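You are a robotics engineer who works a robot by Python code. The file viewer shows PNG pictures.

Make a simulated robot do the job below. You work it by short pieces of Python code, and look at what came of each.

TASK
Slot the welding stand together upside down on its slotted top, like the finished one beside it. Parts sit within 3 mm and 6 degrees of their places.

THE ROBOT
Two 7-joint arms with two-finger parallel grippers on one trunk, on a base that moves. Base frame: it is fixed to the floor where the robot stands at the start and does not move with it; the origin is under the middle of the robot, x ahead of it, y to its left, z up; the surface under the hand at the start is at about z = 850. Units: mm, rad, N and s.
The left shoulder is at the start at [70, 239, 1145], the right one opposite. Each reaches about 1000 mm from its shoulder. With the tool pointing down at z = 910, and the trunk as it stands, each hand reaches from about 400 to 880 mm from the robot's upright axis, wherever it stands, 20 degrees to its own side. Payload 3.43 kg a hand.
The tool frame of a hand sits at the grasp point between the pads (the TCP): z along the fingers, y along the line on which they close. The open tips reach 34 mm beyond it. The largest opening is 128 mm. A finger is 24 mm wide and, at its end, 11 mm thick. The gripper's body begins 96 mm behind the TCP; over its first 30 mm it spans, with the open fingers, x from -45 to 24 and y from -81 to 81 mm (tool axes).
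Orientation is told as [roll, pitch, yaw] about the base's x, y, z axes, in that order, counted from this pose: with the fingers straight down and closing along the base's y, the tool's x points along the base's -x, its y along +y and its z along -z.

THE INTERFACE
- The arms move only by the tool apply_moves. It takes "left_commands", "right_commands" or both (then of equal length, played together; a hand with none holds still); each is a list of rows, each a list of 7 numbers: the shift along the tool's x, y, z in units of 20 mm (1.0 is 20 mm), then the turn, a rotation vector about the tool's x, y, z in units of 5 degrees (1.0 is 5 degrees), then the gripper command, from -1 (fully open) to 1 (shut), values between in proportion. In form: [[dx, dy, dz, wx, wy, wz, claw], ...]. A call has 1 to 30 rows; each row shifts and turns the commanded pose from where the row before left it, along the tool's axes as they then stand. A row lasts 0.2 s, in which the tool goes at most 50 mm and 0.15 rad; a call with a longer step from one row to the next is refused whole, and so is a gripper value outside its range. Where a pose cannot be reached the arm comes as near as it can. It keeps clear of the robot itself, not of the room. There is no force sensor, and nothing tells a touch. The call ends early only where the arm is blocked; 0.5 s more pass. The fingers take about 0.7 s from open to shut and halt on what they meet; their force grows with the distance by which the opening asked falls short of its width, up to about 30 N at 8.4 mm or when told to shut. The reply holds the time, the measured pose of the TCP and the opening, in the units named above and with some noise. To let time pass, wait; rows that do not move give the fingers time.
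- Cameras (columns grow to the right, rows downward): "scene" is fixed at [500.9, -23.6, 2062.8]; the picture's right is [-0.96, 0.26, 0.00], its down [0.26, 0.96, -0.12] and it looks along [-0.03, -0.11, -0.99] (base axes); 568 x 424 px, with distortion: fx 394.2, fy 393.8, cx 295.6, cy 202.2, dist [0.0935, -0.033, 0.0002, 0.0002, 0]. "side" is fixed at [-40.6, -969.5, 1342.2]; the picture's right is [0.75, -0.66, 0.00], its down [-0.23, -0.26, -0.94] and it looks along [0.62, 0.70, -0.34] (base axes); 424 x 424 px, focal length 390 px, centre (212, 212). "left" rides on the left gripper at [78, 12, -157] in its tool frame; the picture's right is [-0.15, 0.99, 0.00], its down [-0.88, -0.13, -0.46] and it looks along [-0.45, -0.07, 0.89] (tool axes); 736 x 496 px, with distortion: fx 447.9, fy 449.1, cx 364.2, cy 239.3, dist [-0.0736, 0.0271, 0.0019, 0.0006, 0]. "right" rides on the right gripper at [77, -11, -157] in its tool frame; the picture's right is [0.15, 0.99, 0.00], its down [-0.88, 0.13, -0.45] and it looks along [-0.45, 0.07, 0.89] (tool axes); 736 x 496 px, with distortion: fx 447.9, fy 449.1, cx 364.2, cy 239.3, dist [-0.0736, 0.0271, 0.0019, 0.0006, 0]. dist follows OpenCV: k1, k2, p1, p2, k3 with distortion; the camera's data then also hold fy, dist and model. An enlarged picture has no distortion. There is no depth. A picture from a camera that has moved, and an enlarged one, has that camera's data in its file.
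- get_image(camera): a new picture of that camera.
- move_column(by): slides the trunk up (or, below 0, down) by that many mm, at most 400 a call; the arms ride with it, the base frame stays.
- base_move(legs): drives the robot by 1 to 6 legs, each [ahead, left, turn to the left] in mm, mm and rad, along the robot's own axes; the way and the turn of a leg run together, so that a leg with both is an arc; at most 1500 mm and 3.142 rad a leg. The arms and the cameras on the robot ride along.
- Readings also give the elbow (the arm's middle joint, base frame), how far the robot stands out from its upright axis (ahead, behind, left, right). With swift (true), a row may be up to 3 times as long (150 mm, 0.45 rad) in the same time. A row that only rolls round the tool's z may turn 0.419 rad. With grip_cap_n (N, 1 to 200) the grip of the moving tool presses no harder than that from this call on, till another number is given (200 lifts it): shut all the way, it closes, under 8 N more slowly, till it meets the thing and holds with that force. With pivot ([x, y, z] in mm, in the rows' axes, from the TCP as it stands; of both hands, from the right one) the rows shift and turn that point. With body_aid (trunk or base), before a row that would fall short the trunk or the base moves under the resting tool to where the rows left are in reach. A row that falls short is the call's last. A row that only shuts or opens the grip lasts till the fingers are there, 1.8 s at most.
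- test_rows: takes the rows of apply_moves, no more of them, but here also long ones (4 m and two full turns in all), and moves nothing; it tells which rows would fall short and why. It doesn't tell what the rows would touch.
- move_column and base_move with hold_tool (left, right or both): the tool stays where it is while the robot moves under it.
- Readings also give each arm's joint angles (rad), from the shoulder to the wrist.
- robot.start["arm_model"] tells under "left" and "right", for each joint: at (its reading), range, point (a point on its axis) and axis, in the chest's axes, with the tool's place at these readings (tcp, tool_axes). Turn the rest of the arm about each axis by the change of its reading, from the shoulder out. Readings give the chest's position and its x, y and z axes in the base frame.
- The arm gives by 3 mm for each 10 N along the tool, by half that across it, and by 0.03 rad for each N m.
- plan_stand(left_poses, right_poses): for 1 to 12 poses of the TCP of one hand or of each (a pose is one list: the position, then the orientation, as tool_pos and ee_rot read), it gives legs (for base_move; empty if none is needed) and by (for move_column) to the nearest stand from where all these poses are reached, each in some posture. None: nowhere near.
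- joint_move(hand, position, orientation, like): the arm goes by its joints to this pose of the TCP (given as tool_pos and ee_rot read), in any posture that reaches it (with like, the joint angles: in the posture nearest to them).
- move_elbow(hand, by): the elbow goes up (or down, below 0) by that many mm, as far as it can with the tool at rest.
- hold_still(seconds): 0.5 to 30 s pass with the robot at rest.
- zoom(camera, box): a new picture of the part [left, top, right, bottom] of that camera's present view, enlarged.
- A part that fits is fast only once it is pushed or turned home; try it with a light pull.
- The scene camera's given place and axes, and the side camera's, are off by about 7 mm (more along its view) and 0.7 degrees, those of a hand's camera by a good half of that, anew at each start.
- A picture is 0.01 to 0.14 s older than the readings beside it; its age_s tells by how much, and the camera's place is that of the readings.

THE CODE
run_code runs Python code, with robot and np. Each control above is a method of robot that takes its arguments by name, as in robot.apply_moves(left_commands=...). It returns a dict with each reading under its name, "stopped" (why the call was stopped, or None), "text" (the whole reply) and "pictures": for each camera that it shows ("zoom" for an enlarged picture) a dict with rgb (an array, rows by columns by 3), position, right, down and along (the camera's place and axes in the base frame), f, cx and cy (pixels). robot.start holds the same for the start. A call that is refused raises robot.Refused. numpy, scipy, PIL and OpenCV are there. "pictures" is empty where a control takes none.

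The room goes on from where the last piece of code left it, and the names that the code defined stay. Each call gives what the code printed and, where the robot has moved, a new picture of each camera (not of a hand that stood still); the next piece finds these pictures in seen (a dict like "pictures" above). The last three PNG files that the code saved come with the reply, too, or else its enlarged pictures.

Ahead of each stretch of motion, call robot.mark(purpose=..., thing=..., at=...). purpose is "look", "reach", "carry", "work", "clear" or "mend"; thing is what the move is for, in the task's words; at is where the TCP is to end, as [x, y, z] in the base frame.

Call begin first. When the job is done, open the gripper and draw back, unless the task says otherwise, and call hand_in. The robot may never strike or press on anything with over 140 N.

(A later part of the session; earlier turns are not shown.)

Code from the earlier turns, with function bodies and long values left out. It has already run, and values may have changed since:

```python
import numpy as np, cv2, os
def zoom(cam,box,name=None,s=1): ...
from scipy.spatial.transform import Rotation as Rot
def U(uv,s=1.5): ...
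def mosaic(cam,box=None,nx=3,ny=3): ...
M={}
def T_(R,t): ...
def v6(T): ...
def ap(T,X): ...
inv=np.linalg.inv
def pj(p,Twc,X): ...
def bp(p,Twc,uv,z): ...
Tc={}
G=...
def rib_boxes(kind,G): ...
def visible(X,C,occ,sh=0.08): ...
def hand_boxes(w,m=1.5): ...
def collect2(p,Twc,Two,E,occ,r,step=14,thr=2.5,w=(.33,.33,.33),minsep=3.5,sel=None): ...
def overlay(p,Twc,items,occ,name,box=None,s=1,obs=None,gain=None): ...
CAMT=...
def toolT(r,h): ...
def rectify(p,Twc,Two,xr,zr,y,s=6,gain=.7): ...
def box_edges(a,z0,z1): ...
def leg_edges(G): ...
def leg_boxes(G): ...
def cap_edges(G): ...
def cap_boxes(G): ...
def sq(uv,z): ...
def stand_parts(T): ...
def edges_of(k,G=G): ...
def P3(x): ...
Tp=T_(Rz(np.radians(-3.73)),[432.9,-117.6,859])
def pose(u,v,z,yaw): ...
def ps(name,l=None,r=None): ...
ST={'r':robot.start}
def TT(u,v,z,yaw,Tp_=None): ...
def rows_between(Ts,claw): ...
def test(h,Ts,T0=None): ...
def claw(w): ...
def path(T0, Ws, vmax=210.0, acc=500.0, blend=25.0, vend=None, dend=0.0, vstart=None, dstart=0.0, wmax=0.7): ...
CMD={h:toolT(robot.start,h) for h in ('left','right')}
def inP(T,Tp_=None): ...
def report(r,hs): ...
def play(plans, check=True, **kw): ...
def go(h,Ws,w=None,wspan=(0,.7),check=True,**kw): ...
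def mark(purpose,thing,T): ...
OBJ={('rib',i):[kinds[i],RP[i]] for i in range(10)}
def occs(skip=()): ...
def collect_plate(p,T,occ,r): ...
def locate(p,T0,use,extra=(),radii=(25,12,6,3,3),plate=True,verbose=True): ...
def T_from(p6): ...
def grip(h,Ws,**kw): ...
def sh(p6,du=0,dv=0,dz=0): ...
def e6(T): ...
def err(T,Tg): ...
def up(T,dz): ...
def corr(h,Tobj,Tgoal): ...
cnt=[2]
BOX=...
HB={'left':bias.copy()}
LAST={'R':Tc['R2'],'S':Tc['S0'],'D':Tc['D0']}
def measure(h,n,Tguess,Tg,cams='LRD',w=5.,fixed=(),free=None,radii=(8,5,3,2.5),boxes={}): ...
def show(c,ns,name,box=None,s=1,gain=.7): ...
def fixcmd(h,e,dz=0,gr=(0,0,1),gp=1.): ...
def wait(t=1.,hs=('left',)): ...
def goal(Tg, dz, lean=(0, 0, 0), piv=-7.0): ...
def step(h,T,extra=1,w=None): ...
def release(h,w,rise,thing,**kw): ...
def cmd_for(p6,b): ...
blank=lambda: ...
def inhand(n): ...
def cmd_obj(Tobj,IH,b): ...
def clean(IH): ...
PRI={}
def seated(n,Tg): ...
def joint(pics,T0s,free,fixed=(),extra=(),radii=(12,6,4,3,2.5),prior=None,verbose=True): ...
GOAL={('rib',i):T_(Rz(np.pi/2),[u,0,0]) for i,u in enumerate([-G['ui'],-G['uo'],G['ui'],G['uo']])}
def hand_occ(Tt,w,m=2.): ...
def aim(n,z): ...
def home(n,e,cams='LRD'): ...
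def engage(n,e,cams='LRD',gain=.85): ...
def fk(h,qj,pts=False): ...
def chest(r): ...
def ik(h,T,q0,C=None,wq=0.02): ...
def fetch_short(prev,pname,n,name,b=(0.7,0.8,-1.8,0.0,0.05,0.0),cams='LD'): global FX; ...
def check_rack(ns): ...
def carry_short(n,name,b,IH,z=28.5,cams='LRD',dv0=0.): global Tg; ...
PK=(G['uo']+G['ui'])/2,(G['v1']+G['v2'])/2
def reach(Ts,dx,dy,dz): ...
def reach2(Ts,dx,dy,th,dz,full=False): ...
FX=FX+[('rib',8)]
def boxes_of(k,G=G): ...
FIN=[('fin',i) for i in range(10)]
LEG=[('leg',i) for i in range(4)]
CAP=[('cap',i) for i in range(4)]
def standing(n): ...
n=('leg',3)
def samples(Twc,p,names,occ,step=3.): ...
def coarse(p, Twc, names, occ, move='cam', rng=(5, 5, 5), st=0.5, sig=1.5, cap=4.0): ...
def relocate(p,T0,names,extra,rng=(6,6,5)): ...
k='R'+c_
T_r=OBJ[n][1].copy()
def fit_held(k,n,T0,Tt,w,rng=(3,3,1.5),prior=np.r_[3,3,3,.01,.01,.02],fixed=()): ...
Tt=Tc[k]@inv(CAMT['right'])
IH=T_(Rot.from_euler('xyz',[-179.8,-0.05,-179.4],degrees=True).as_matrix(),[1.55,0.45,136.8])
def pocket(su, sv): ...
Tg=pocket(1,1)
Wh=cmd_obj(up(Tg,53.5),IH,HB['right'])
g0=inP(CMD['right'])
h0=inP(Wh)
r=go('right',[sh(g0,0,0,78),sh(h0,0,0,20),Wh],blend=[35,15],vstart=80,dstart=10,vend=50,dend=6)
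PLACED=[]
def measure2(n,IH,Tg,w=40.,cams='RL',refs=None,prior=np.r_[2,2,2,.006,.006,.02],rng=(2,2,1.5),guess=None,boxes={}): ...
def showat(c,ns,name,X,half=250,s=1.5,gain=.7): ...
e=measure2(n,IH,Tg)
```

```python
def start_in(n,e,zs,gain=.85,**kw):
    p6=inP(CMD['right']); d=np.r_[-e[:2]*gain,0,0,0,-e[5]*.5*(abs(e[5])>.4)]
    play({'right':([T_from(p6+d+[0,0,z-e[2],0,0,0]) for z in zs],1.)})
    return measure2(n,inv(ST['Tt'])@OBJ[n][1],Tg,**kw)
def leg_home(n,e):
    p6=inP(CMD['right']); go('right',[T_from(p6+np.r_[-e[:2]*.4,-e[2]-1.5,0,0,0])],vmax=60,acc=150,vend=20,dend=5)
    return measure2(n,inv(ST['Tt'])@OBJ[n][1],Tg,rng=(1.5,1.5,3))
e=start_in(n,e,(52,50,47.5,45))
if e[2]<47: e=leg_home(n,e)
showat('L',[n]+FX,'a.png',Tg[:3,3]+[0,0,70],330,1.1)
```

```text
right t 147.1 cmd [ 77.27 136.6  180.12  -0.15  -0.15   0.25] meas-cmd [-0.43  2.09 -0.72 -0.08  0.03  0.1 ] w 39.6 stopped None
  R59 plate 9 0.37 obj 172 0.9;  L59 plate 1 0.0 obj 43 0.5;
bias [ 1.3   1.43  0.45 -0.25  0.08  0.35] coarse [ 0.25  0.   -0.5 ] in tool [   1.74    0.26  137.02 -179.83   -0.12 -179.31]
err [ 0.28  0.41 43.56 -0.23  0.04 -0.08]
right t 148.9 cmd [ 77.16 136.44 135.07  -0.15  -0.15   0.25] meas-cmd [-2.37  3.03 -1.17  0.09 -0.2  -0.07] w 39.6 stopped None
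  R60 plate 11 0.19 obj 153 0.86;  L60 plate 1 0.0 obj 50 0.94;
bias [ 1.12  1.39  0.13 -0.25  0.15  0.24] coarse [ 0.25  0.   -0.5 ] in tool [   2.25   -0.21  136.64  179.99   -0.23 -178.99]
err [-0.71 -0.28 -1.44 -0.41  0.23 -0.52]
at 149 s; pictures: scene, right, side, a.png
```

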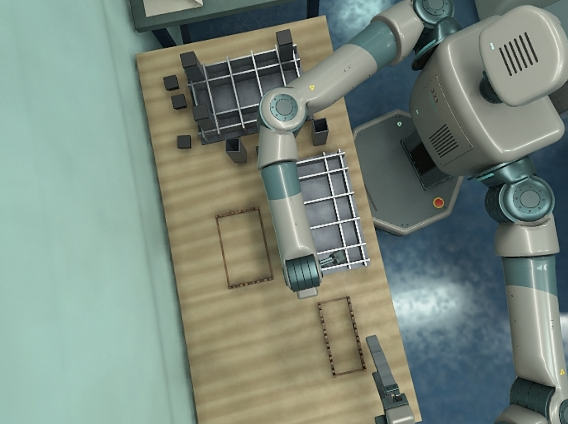

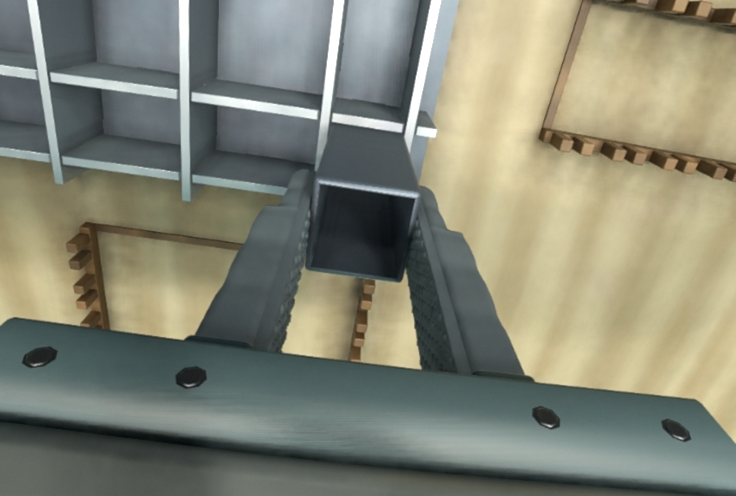

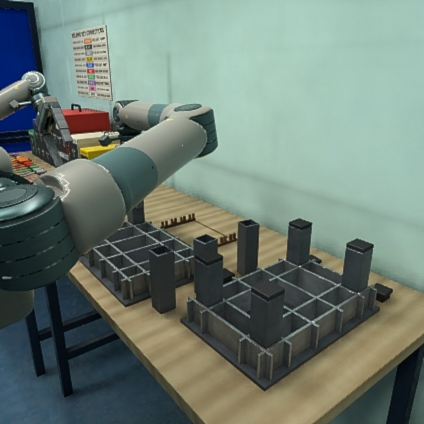

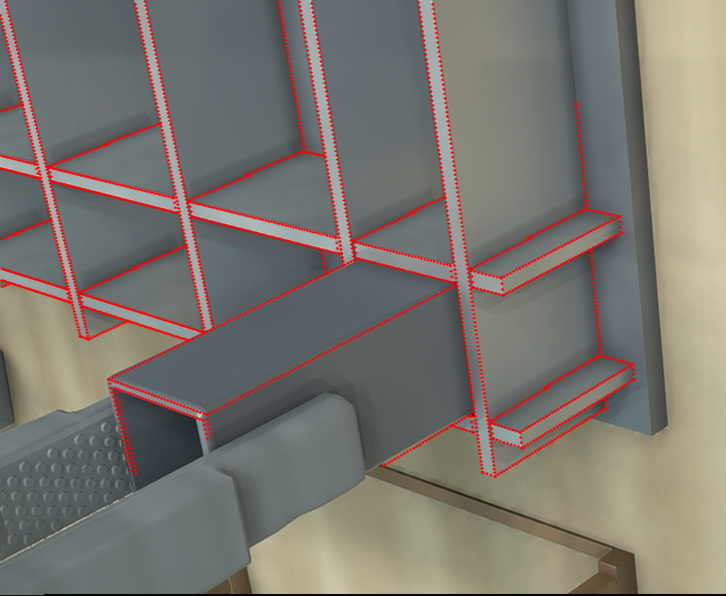

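```python
def fetch_leg(prev,pname,n,name,b,via=None):
    r=release('right',66,52,pname,vmax=150,acc=400)
    PLACED.append(prev); OBJ[prev][1]=Tg.copy()
    a=e6(OBJ[n][1]); Wg=cmd_for([a[0],a[1],128,0,0,a[5]],np.array(b)); mark('reach',name,Wg); HB['right']=np.array(b)+[0,0,0,-.15,.05,.45]
    g0=inP(Wg); p0=inP(CMD['right']); d=(g0[:2]-p0[:2]); d=d/np.linalg.norm(d)*25
    r=grip('right',[sh(p0,d[0],d[1],8),sh(g0,0,0,70),Wg],blend=[20,20],vend=90,dend=25)
    print(r['right_width'],r['right_joint angles'])
    T_r=OBJ[n][1].copy(); rest=[k for k in LEG if k!=n and k not in PLACED]
    return measure2(n,None,T_r,cams='R',refs=FX+FIN+rest+CAP+PLACED,prior=np.r_[2,2,.5,.006,.006,.02],rng=(2.5,2.5,.5))
n=('leg',2)
e=fetch_leg(('leg',3),'first leg',n,'second leg',(0.7,1.0,2.0,0.05,0.05,-0.1))
show('R',[n]+FX+FIN,'a.png',s=.6)
```

```text
right t 150.6 cmd [ 77.16 136.44 187.07  -0.15  -0.15   0.25] meas-cmd [-2.7   1.9  -1.27 -0.02 -0.08  0.1 ] w 65.7 stopped None
right t 154.5 cmd [ 196.66 -229.22  126.     -0.05   -0.05  -10.64] meas-cmd [-2.47  0.46  0.2  -0.12  0.05  0.22] w 39.7 stopped None
39.7 [1.745, 0.656, -1.614, 1.721, -1.428, 1.611, -1.681]
  R61 plate 1 0.0 obj 177 0.81;
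bias [-1.61  0.33  2.24 -0.24  0.01  0.43] coarse [-0.5  -1.25 -0.5 ] in tool [  -1.72    0.2   136.39 -179.84   -0.07 -179.68]
err [-0.61 -1.47 -0.15 -0.12  0.05  0.21]
at 155 s; pictures: scene, right, side, a.png
```

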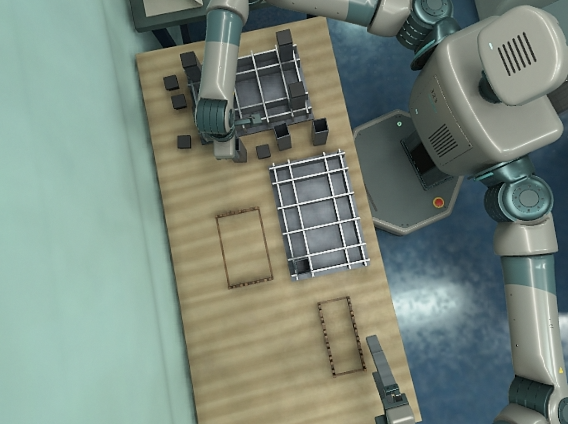

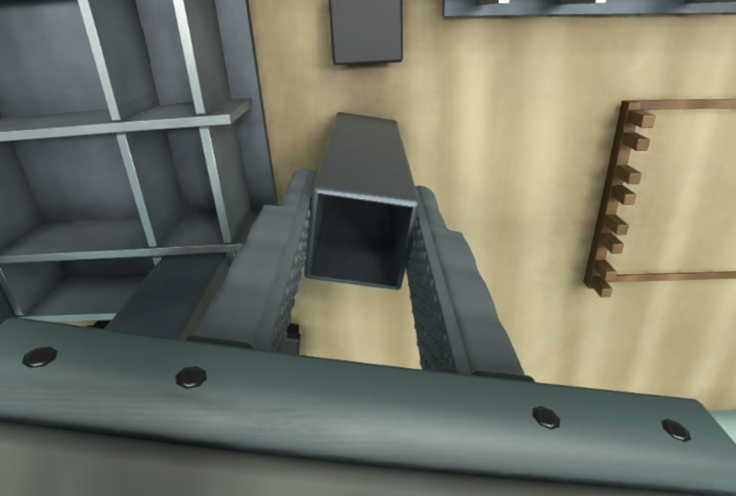

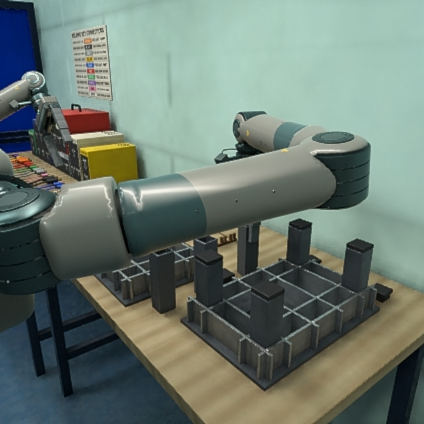

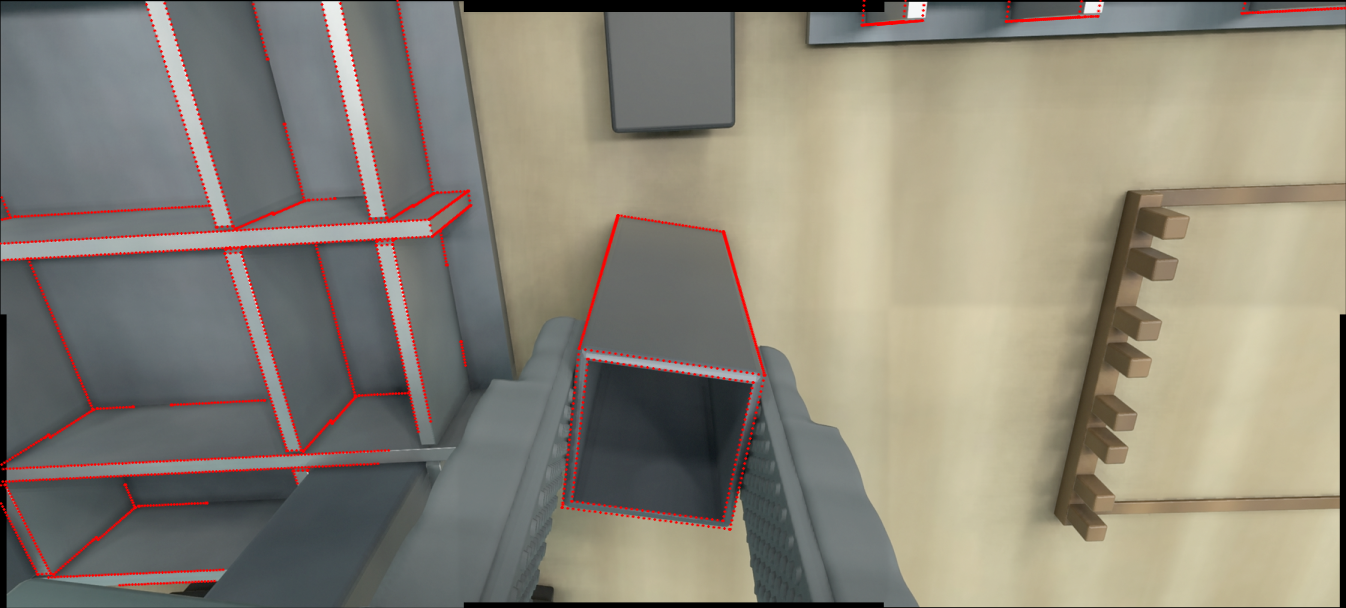

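```python
def carry_leg(n,name,su,sv,b,via=None,cams='RL'):
    global Tg
    a=e6(inv(ST['Tt'])@OBJ[n][1]); IH=T_(Rot.from_euler('xyz',[-179.82,a[4],-179.45],degrees=True).as_matrix(),[a[0],0.28,a[2]])
    Tg=pocket(su,sv); HB['right']=np.array(b,float); Wh=cmd_obj(up(Tg,53.5),IH,HB['right']); g0=inP(CMD['right']); h0=inP(Wh); print(h0)
    mark('carry',name,sh(h0,0,0,-53.5))
    L_=np.linalg.norm(h0[:2]-g0[:2])
    r=go('right',[sh(g0,0,0,78),sh(h0,0,0,18),Wh],blend=[35 if L_>200 else 14,13],vstart=80,dstart=10,vend=50,dend=6); print(r['right_joint angles'])
    return measure2(n,IH,Tg,cams=cams)
e=carry_leg(n,'second leg',-1,1,[0.6,1.0,1.3,-0.2,0.08,0.38])
showat('R',[n]+FX,'a.png',Tg[:3,3]+[0,0,100],300,1.1)
```

```text
[-79.34 136.04 188.59   0.02  -0.15   0.17]
right t 158.3 cmd [-79.34 136.04 188.59   0.02  -0.15   0.17] meas-cmd [-2.79  1.71  1.81 -0.25 -0.08  0.12] w 39.7 stopped None
[1.895, -0.209, -1.51, 1.557, -1.26, 1.569, -1.157]
  R62 plate 3 0.11 obj 157 1.28;  L62 plate 1 0.0 obj 118 0.2;
bias [ 0.22  1.24  3.31 -0.4  -0.13  0.31] coarse [0. 0. 0.] in tool [  -1.25    0.1   135.69 -179.83   -0.11  179.93]
err [-0.35 -0.4  56.22 -0.2  -0.17  0.55]
at 158 s; pictures: scene, right, side, a.png
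```

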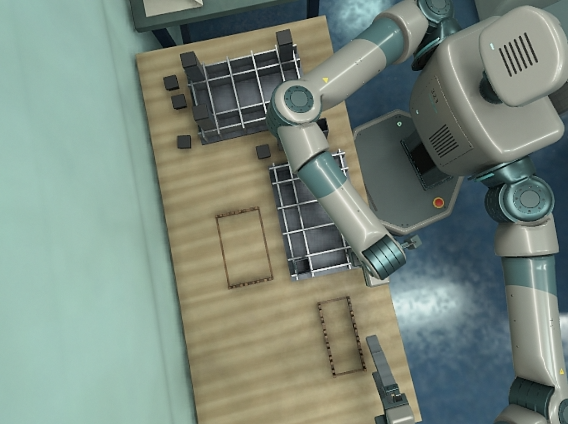

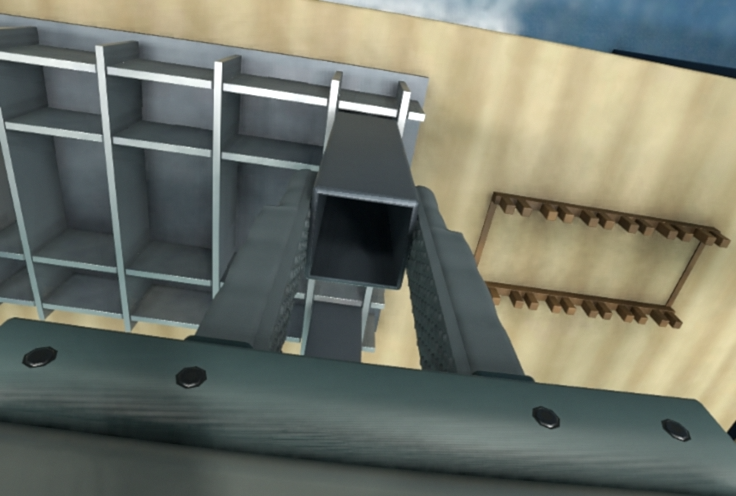

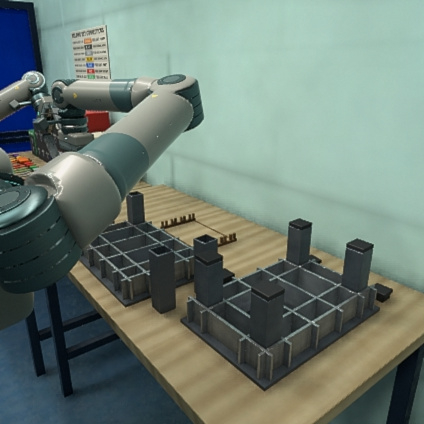

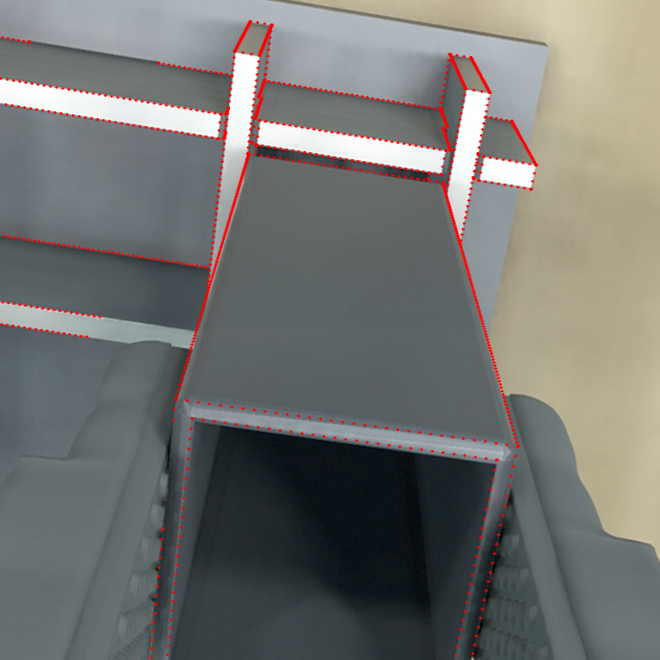

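```python
def leg_home(n,e,**kw):
    p6=inP(CMD['right']); go('right',[T_from(p6+np.r_[-e[:2]*.4,-e[2]-2.3,0,0,0])],vmax=60,acc=150,vend=20,dend=5)
    return measure2(n,inv(ST['Tt'])@OBJ[n][1],Tg,rng=(1.5,1.5,3),**kw)
e=start_in(n,e,(54,51,48,45))
if e[2]<47: e=leg_home(n,e)
showat('L',[n]+FX+PLACED,'a.png',Tg[:3,3]+[60,0,70],420,.9)
```

```text
right t 159.4 cmd [-79.05 136.38 177.37   0.02  -0.15  -0.11] meas-cmd [-1.78  1.25 -0.27 -0.25 -0.08  0.4 ] w 39.7 stopped None
  R63 plate 6 0.12 obj 135 1.21;  L63 plate 1 0.0 obj 110 0.23;
bias [-0.01  1.68  2.03 -0.46 -0.13  0.6 ] coarse [ 0.25  0.   -0.5 ] in tool [  -1.04   -0.14  135.51 -179.91   -0.14  179.94]
err [-0.49 -0.02 43.9  -0.35 -0.14  0.55]
right t 161.0 cmd [-78.85 136.39 131.17   0.02  -0.15  -0.11] meas-cmd [-1.81  1.76  2.13 -0.02 -0.08  0.28] w 39.7 stopped None
  R64 plate 6 0.08 obj 141 1.19;  L64 plate 1 0.0 obj 73 0.75;
bias [ 1.01  1.03  3.9  -0.26  0.02  0.55] coarse [ 1.    0.25 -1.5 ] in tool [  -0.5     0.01  135.75 -179.87   -0.43 -179.87]
err [-0.17 -0.03 -0.68 -0.11  0.3   0.31]
at 161 s; pictures: scene, right, side, a.png
```

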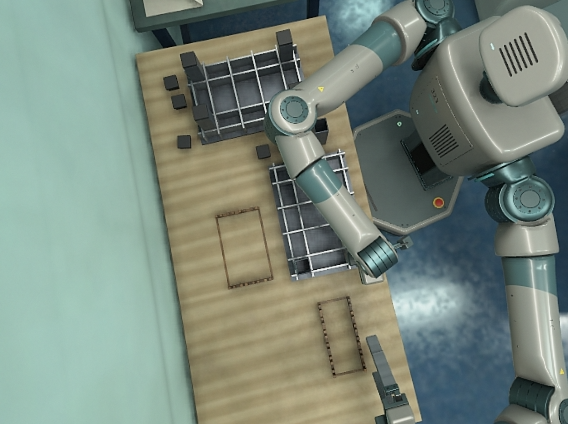

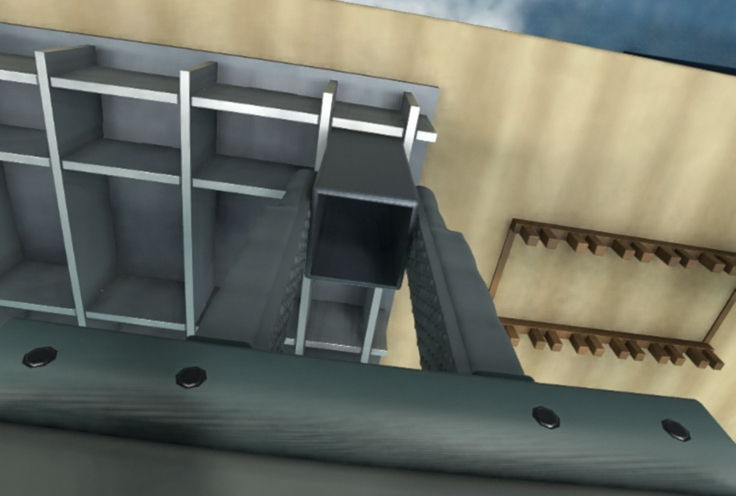

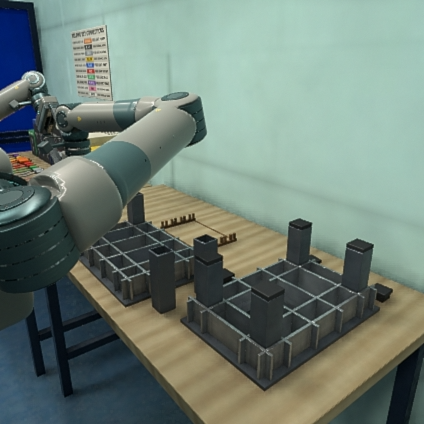

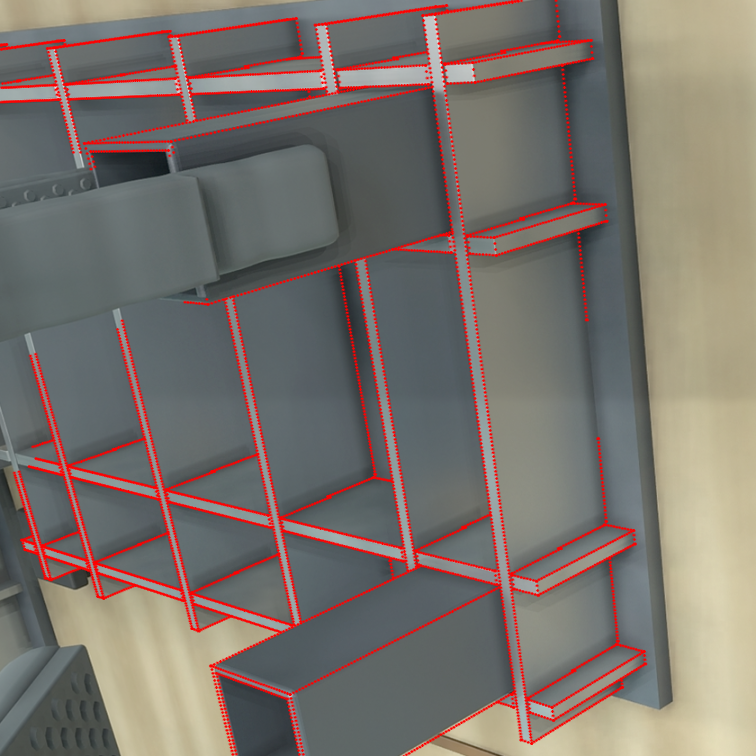

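```python
n=('leg',1)
e=fetch_leg(('leg',2),'second leg',n,'third leg',(-0.5,0.4,2.0,-0.05,0.0,0.0))
show('R',[n]+FX+FIN,'a.png',s=.5)
if ST['r']['right_width']>38 and np.abs(e[:2]).max()<3:
    e=carry_leg(n,'third leg',1,-1,[-0.5,0.6,2.0,-0.25,0.0,0.4])
    showat('R',[n]+FX,'b.png',Tg[:3,3]+[0,0,100],300,1.1)
```

```text
right t 162.6 cmd [-78.85 136.39 183.17   0.02  -0.15  -0.11] meas-cmd [-1.53 -1.03 -0.77 -0.13 -0.08  0.28] w 65.8 stopped None
right t 166.9 cmd [  56.57 -240.9   126.      0.05    0.      5.44] meas-cmd [-0.73  0.73  1.9   0.01  0.23  0.01] w 39.6 stopped None
39.6 [1.733, 0.747, -1.539, 2.176, -1.393, 1.618, -1.588]
  R65 plate 18 0.1 obj 175 0.65;
bias [ 0.81  1.09  2.04 -0.35  0.16  0.21] coarse [ 0.   0.  -0.5] in tool [   0.57   -0.17  137.09  179.99    0.26 -179.4 ]
err [ 0.43 -0.28 -1.04 -0.3  -0.13 -0.38]
[  78.28 -137.08  188.59    0.07    0.26    0.15]
right t 169.1 cmd [  78.28 -137.08  188.59    0.07    0.26    0.15] meas-cmd [-1.43  2.09 -0.69  0.16  0.03  0.2 ] w 39.6 stopped None
[1.826, 0.483, -1.51, 1.916, -1.293, 1.653, -1.482]
  R66 plate 10 0.11 obj 177 0.66;  L66 plate 1 0.0 obj 55 1.6;
bias [ 0.62  3.05  1.26 -0.19  0.16  0.43] coarse [ 0.   -0.25 -0.25] in tool [   0.64   -0.21  136.83  180.      0.29 -179.54]
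err [ 0.68  2.1  53.03 -0.12  0.13  0.13]
at 169 s; pictures: scene, right, side, a.png, b.png
```

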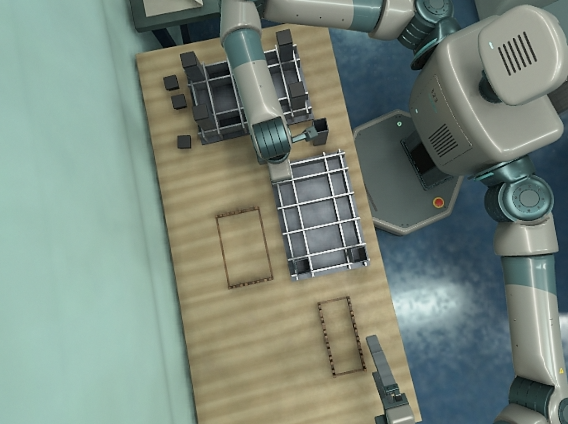

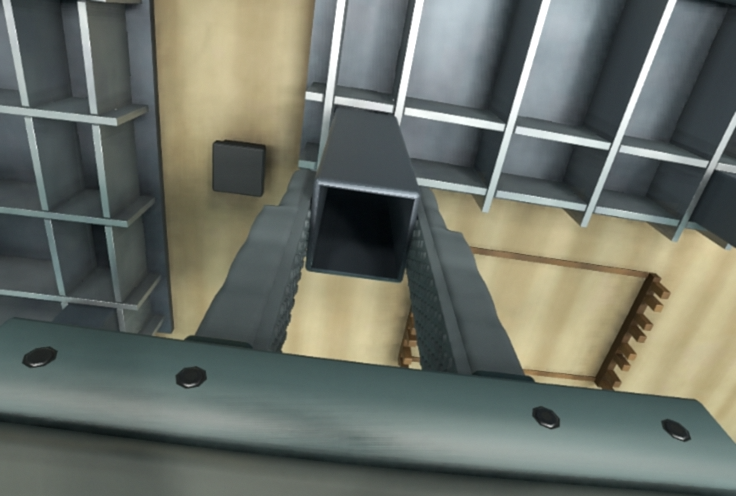

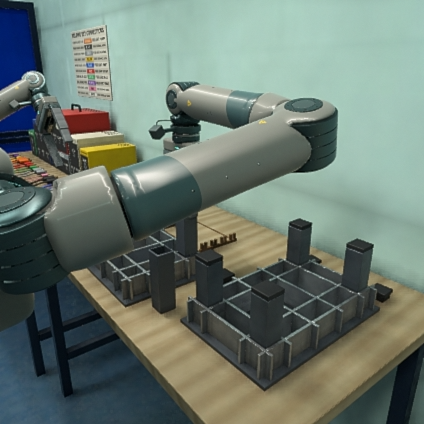

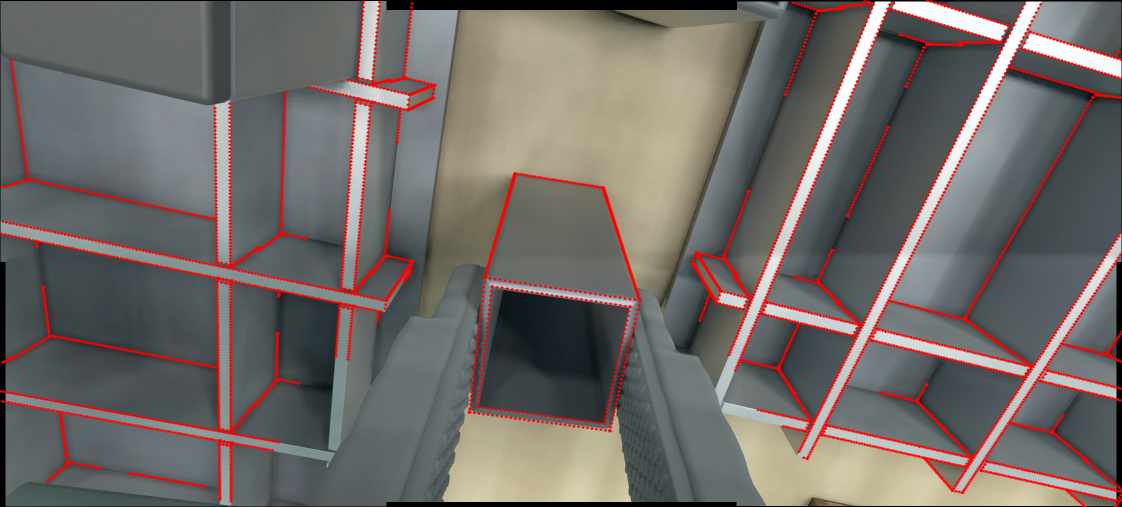

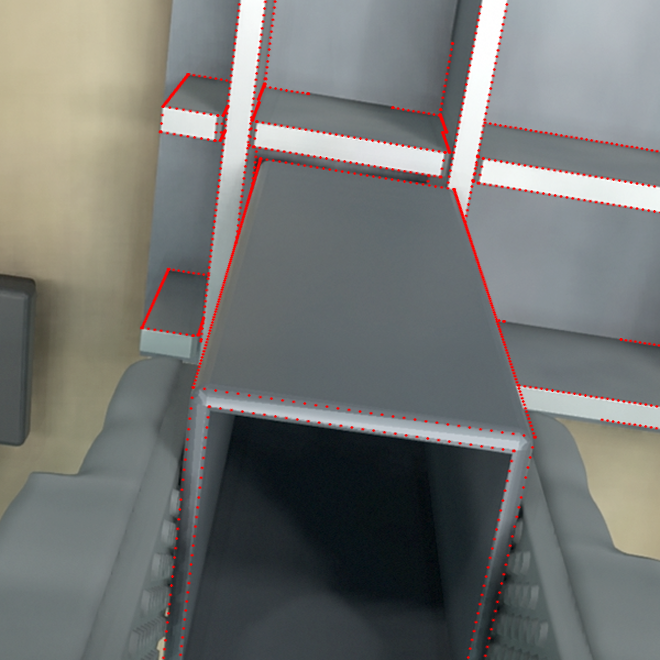

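```python
e=start_in(n,e,(52.7,51.5,49.5,47,45),gain=.75)
if e[2]<46.5: e=leg_home(n,e)
showat('L',[n]+FX+PLACED,'a.png',Tg[:3,3]+[0,0,70],250,1.2)
```

```text
right t 170.4 cmd [  77.76 -138.66  180.56    0.07    0.26    0.15] meas-cmd [-1.82  2.11 -2.36  0.16  0.03  0.2 ] w 39.6 stopped None
  R67 plate 7 0.11 obj 159 0.61;  L67 plate 1 0.0 obj 60 0.97;
bias [ 0.42  1.47  0.29 -0.16  0.17  0.45] coarse [ 0.25  0.   -0.5 ] in tool [   1.85    0.36  136.56 -179.75   -0.15 -179.64]
err [-1.26 -0.43 44.3   0.16  0.58  0.23]
right t 172.1 cmd [  78.27 -138.48  133.96    0.07    0.26    0.15] meas-cmd [-1.86  0.96  0.74 -0.19  0.2   0.09] w 39.6 stopped None
  R68 plate 1 0.0 obj 155 0.59;  L68 plate 1 0.0 obj 38 0.84;
bias [ 0.33  1.26  2.22 -0.38  0.23  0.33] coarse [ 0.75  0.   -1.25] in tool [   2.61    0.91  136.39 -179.52   -0.44 -179.65]
err [-1.76 -0.45 -0.19  0.17  0.92  0.12]
at 172 s; pictures: scene, right, side, a.png
```

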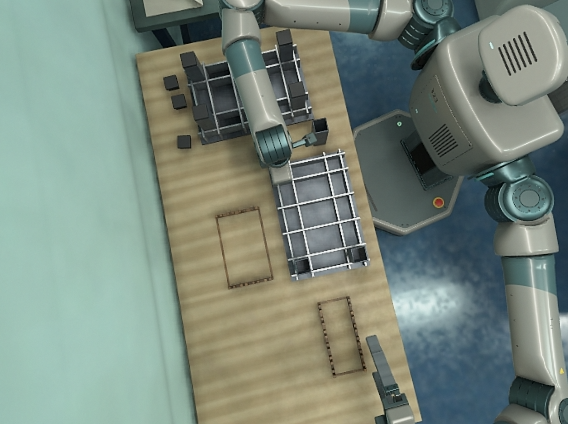

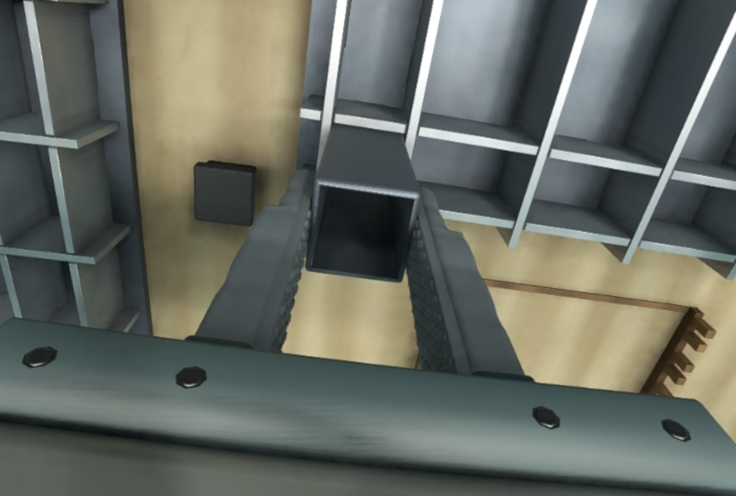

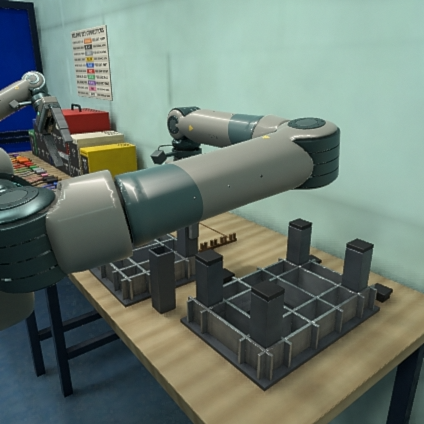

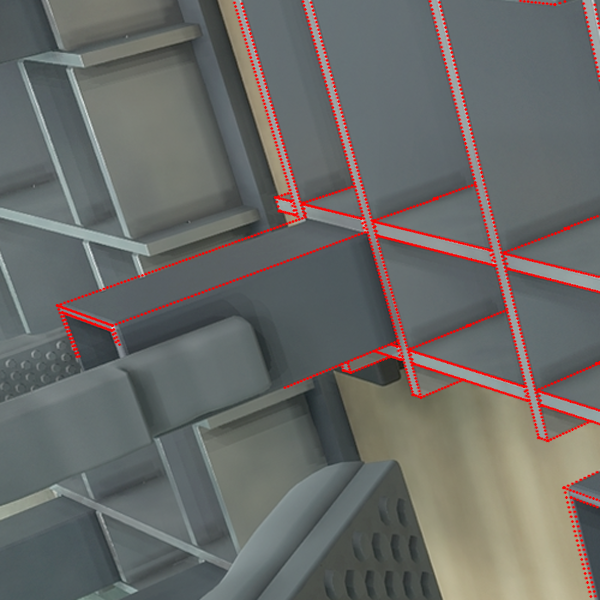

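```python
n=('leg',0)
e=fetch_leg(('leg',1),'third leg',n,'fourth leg',(0.3,1.1,1.8,-0.1,0.1,-0.1))
show('R',[n]+FX+FIN,'a.png',s=.5)
if ST['r']['right_width']>38 and np.abs(e[:2]).max()<3:
    e=carry_leg(n,'fourth leg',-1,-1,[0.4,2.0,1.3,-0.25,0.1,0.4])
    showat('R',[n]+FX,'b.png',Tg[:3,3]+[0,0,100],300,1.1)
```

```text
right t 173.8 cmd [  78.27 -138.48  185.96    0.07    0.26    0.15] meas-cmd [-1.16  2.51  0.34 -0.24  0.08  0.09] w 65.6 stopped None
right t 176.7 cmd [ -52.7  -232.35  126.2     0.1    -0.1    -0.92] meas-cmd [-2.67  1.06 -1.7  -0.1  -0.01  0.01] w 39.8 stopped None
39.8 [1.789, 0.675, -1.536, 2.473, -1.333, 1.545, -1.114]
  R69 plate 1 0.24 obj 170 0.69;
bias [-1.1   1.1   1.34 -0.48  0.09  0.22] coarse [ 0.  -0.5 -0.5] in tool [  -1.48    0.08  136.23 -179.86   -0.01 -179.56]
err [ 0.1  -0.84 -0.69 -0.24 -0.   -0.11]
[ -79.02 -138.4   188.43    0.07   -0.11    0.15]
right t 178.7 cmd [ -79.02 -138.4   188.43    0.07   -0.11    0.15] meas-cmd [-3.35  1.45 -2.03 -0.07  0.28  0.26] w 39.8 stopped None
[1.916, 0.401, -1.471, 2.313, -1.18, 1.524, -1.018]
  R70 plate 6 0.05 obj 158 0.7;  L70 plate 1 0.0 obj 88 0.57;
bias [-0.91  1.58  0.87 -0.36  0.22  0.47] coarse [ 0.25  0.   -0.75] in tool [  -1.1     0.46  135.95 -179.69   -0.09 -179.75]
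err [-1.99 -0.49 53.35  0.02  0.2   0.36]
at 179 s; pictures: scene, right, side, a.png, b.png
```

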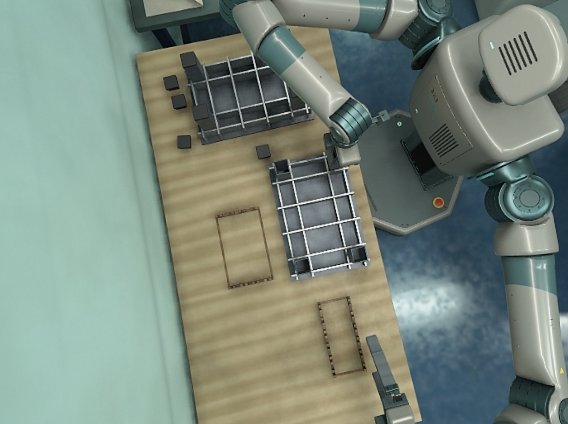

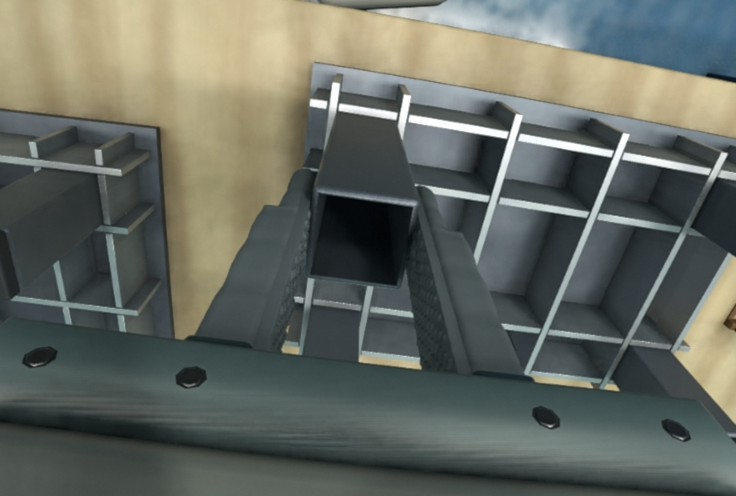

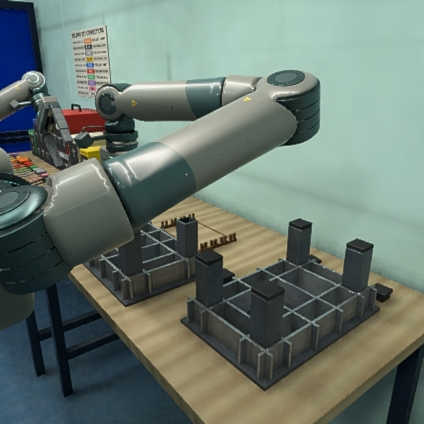

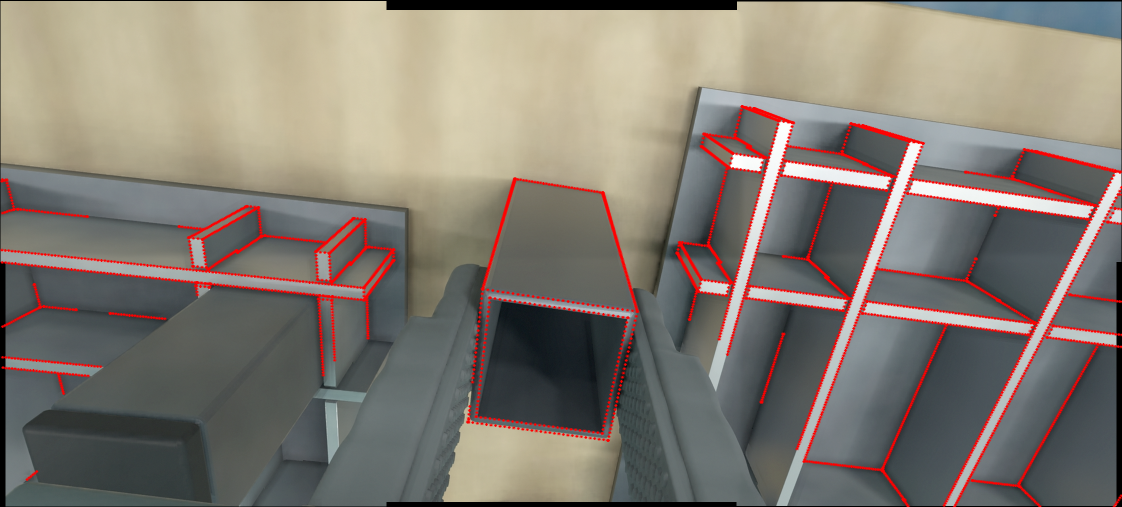

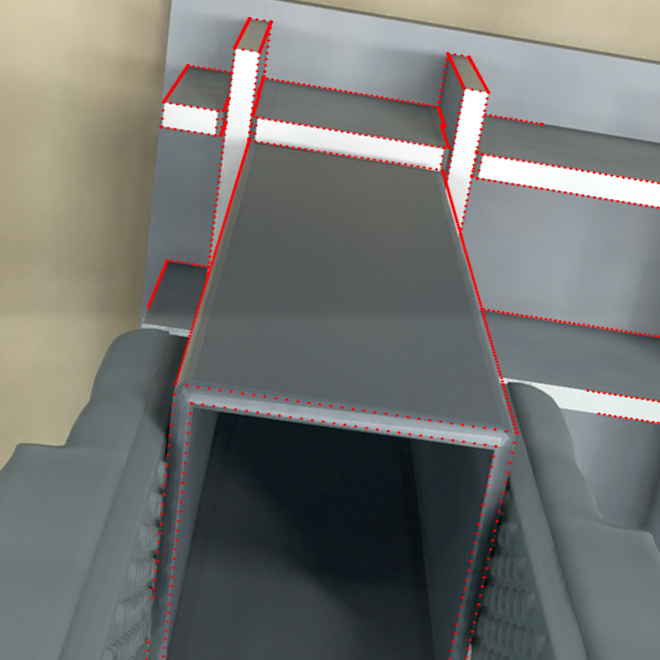

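```python
e=start_in(n,e,(53,51.8,49.8,47.3,45),gain=.8)
if e[2]<46.5: e=leg_home(n,e)
showat('L',[n]+FX+PLACED,'a.png',Tg[:3,3]+[0,0,70],250,1.2)
```

```text
right t 180.1 cmd [ -77.43 -138.01  180.09    0.07   -0.11    0.15] meas-cmd [-1.51  0.68 -0.39  0.22  0.17  0.2 ] w 39.8 stopped None
  R71 plate 6 0.07 obj 156 0.8;  L71 plate 1 0.0 obj 88 0.44;
bias [-0.38  1.    1.67 -0.23  0.2   0.45] coarse [ 0.75  0.   -1.  ] in tool [  -0.74    0.61  136.01 -179.63   -0.26 -179.76]
err [-0.18 -0.24 45.74  0.21  0.35  0.36]
right t 181.6 cmd [ -77.36 -137.91  132.04    0.07   -0.11    0.15] meas-cmd [-2.2   0.85  1.66 -0.24  0.05  0.14] w 39.8 stopped None
  R72 plate 8 0.26 obj 136 0.8;  L72 plate 1 0.0 obj 59 0.5;
bias [-0.41  1.43  3.36 -0.49 -0.    0.45] coarse [ 0.75  0.   -1.  ] in tool [  -0.47    0.96  135.84 -179.48   -0.35 -179.7 ]
err [ 0.09  0.03 -0.44  0.11  0.23  0.3 ]
at 182 s; pictures: scene, right, side, a.png
```

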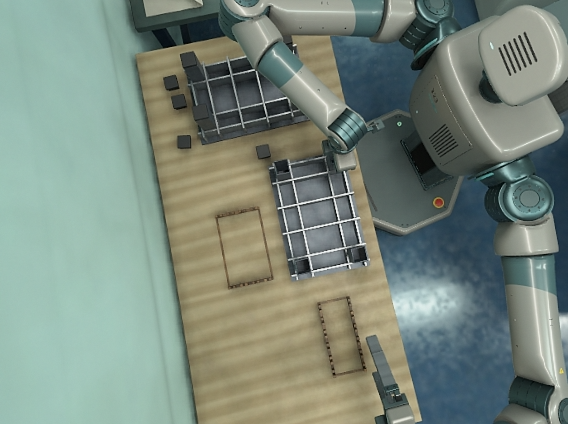

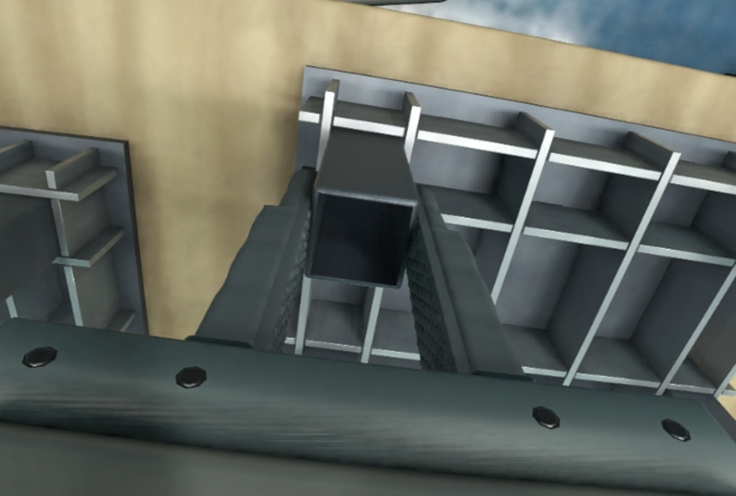

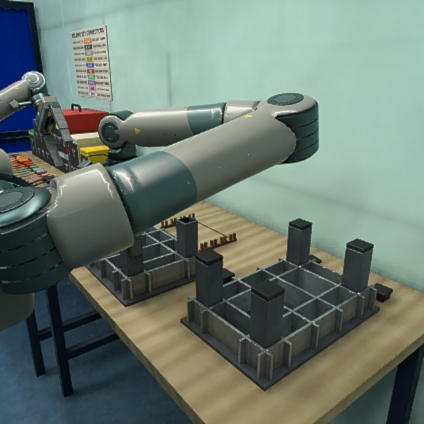

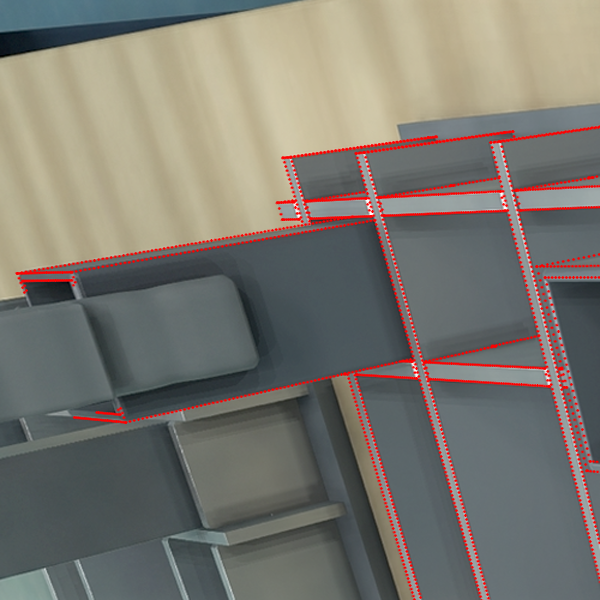

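```python
k=[k for k in ST['ks'] if k[0]=='L'][0]; Tt=ST['Tt']
print(inP(Tp@Tt))
FE=np.array([[[-12,y,z],[12,y,z]] for y in (31,) for z in (34,)]+[[[sx*12,31,34],[sx*12,31,4]] for sx in (-1,1)]+[[[sx*12,20,34],[sx*12,20,4]] for sx in (-1,1)]+[[[-12,20,34],[12,20,34]]],float)
uv=pj(M[k],Tc[k],ap(Tt,[0,25,25.])); zz=zoom('left',[int((uv[0]-M[k]['cx'])/M[k]['f']*447.9*.985+364.2-35),int((uv[1]-M[k]['cy'])/M[k]['f']*449*.985+239.3-25),int((uv[0]-M[k]['cx'])/M[k]['f']*447.9*.985+364.2+35),int((uv[1]-M[k]['cy'])/M[k]['f']*449*.985+239.3+25)])
zz=dict(zz); zz['cx']-=.5; zz['cy']-=.5
overlay(zz,Tc[k],[(Tt,FE,(255,255,0))],[],'a.png',None,1.2,gain=.7)
z2=dict(zoom('side',[340,232,400,312])); z2['cx']-=.5; z2['cy']-=.5
overlay(z2,Tc['D0'],[(OBJ[m][1],edges_of(OBJ[m][0]),(255,0,0)) for m in OBJ if m[0] in('cap','fin') and OBJ[m][0] in('cap','leg')],occs(),'b.png',None,2.4,gain=.55)
```

```text
[ -77.77 -136.48  135.4    -0.42   -0.12    0.6 ]
at 182 s; pictures: a.png, b.png
```

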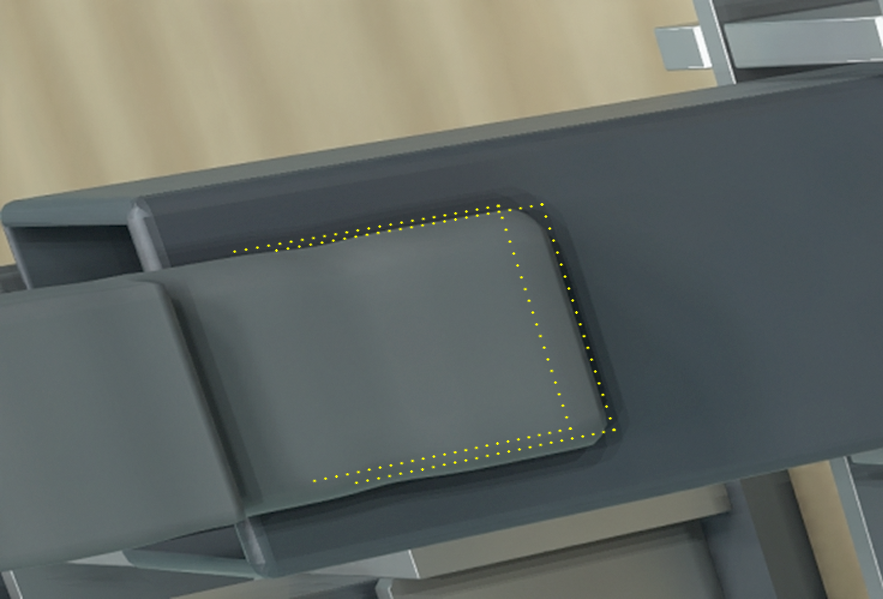

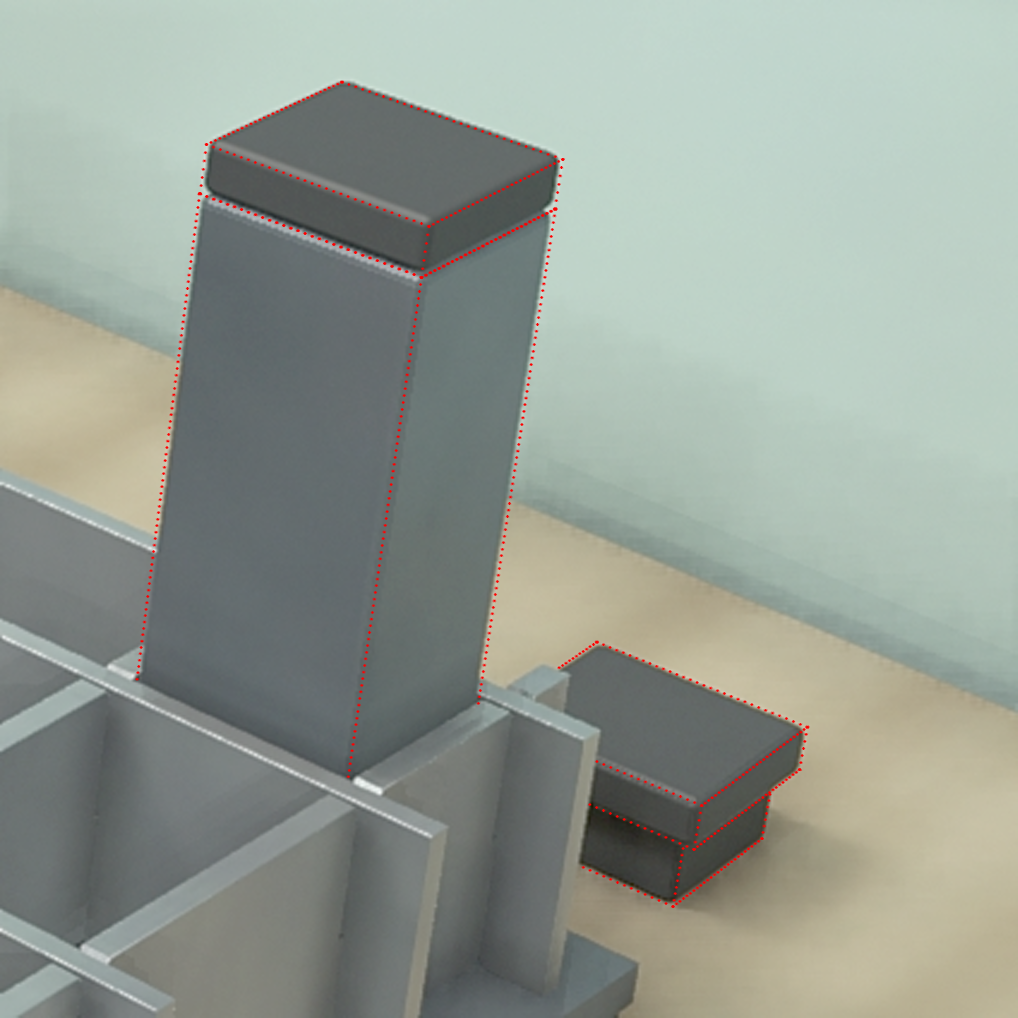

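```python
print('table far edge',bp(M['S0'],Tc['S0'],U([[30,122],[165,930],[287,1600]],.8),-8)[:,:2])
Tt0=Tc['R0']@inv(CAMT['right']); print('right tool at start',Tt0[:3,3])
for dz in (130,150,170): print(dz,ap(inv(Tt0),bp(M['S0'],Tc['S0'],U([[507,215],[528,298]],.8),Tt0[2,3]+dz)))
for dz in (236,): print(dz,ap(inv(Tt0),bp(M['S0'],Tc['S0'],U([[479,110],[490,160]],.8),Tt0[2,3]+dz)))
for i,y in ((1,-9),(2,2),(3,2)):
    a=e6(OBJ['cap',i][1]); test('right',[TT(-77,-137,200,0),TT(a[0],a[1],205,y),TT(a[0],a[1],40,y),TT(a[0],a[1],212,y),TT(-77,137,212,0),TT(-77,137,173,0)])
test('right',[TT(-77,-137,200,0),TT(123,-225,200,-89),TT(123,-225,40,-89),TT(123,-225,205,-89),TT(77,-137,205,-90),TT(77,-137,173,-90)])
blank()
```

```text
table far edge [[ 457.63 -622.42]
 [ 460.52  -11.45]
 [ 456.04  445.92]]
right tool at start [  56.02 -252.84  304.44]
130 [[ -45.38  -17.12 -129.95]
 [ -46.52   24.42 -130.09]]
150 [[ -45.05   -7.73 -149.98]
 [ -46.17   32.72 -150.12]]
170 [[ -44.72    1.66 -170.01]
 [ -45.81   41.02 -170.14]]
236 [[ -42.94  -13.42 -235.96]
 [ -44.19    8.34 -236.04]]
right every row is in reach
right every row is in reach
right every row is in reach
right every row is in reach
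at 182 s; pictures: scene, side, a.png
```

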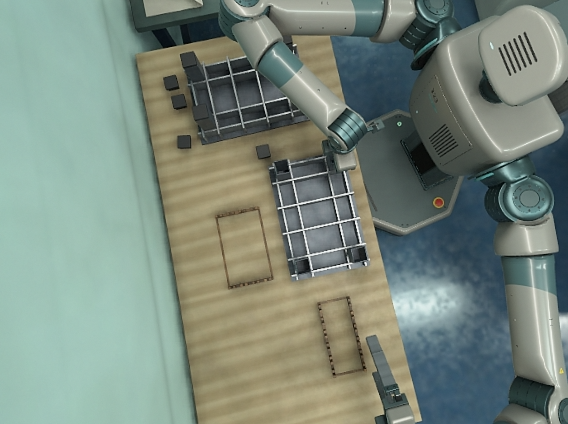

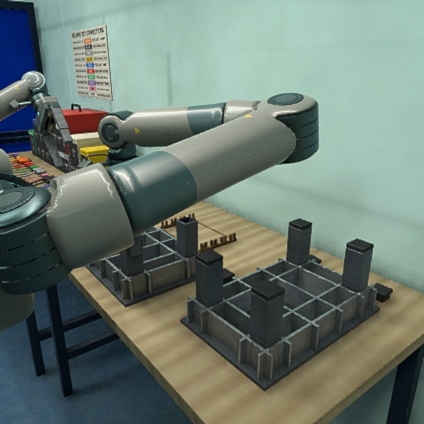

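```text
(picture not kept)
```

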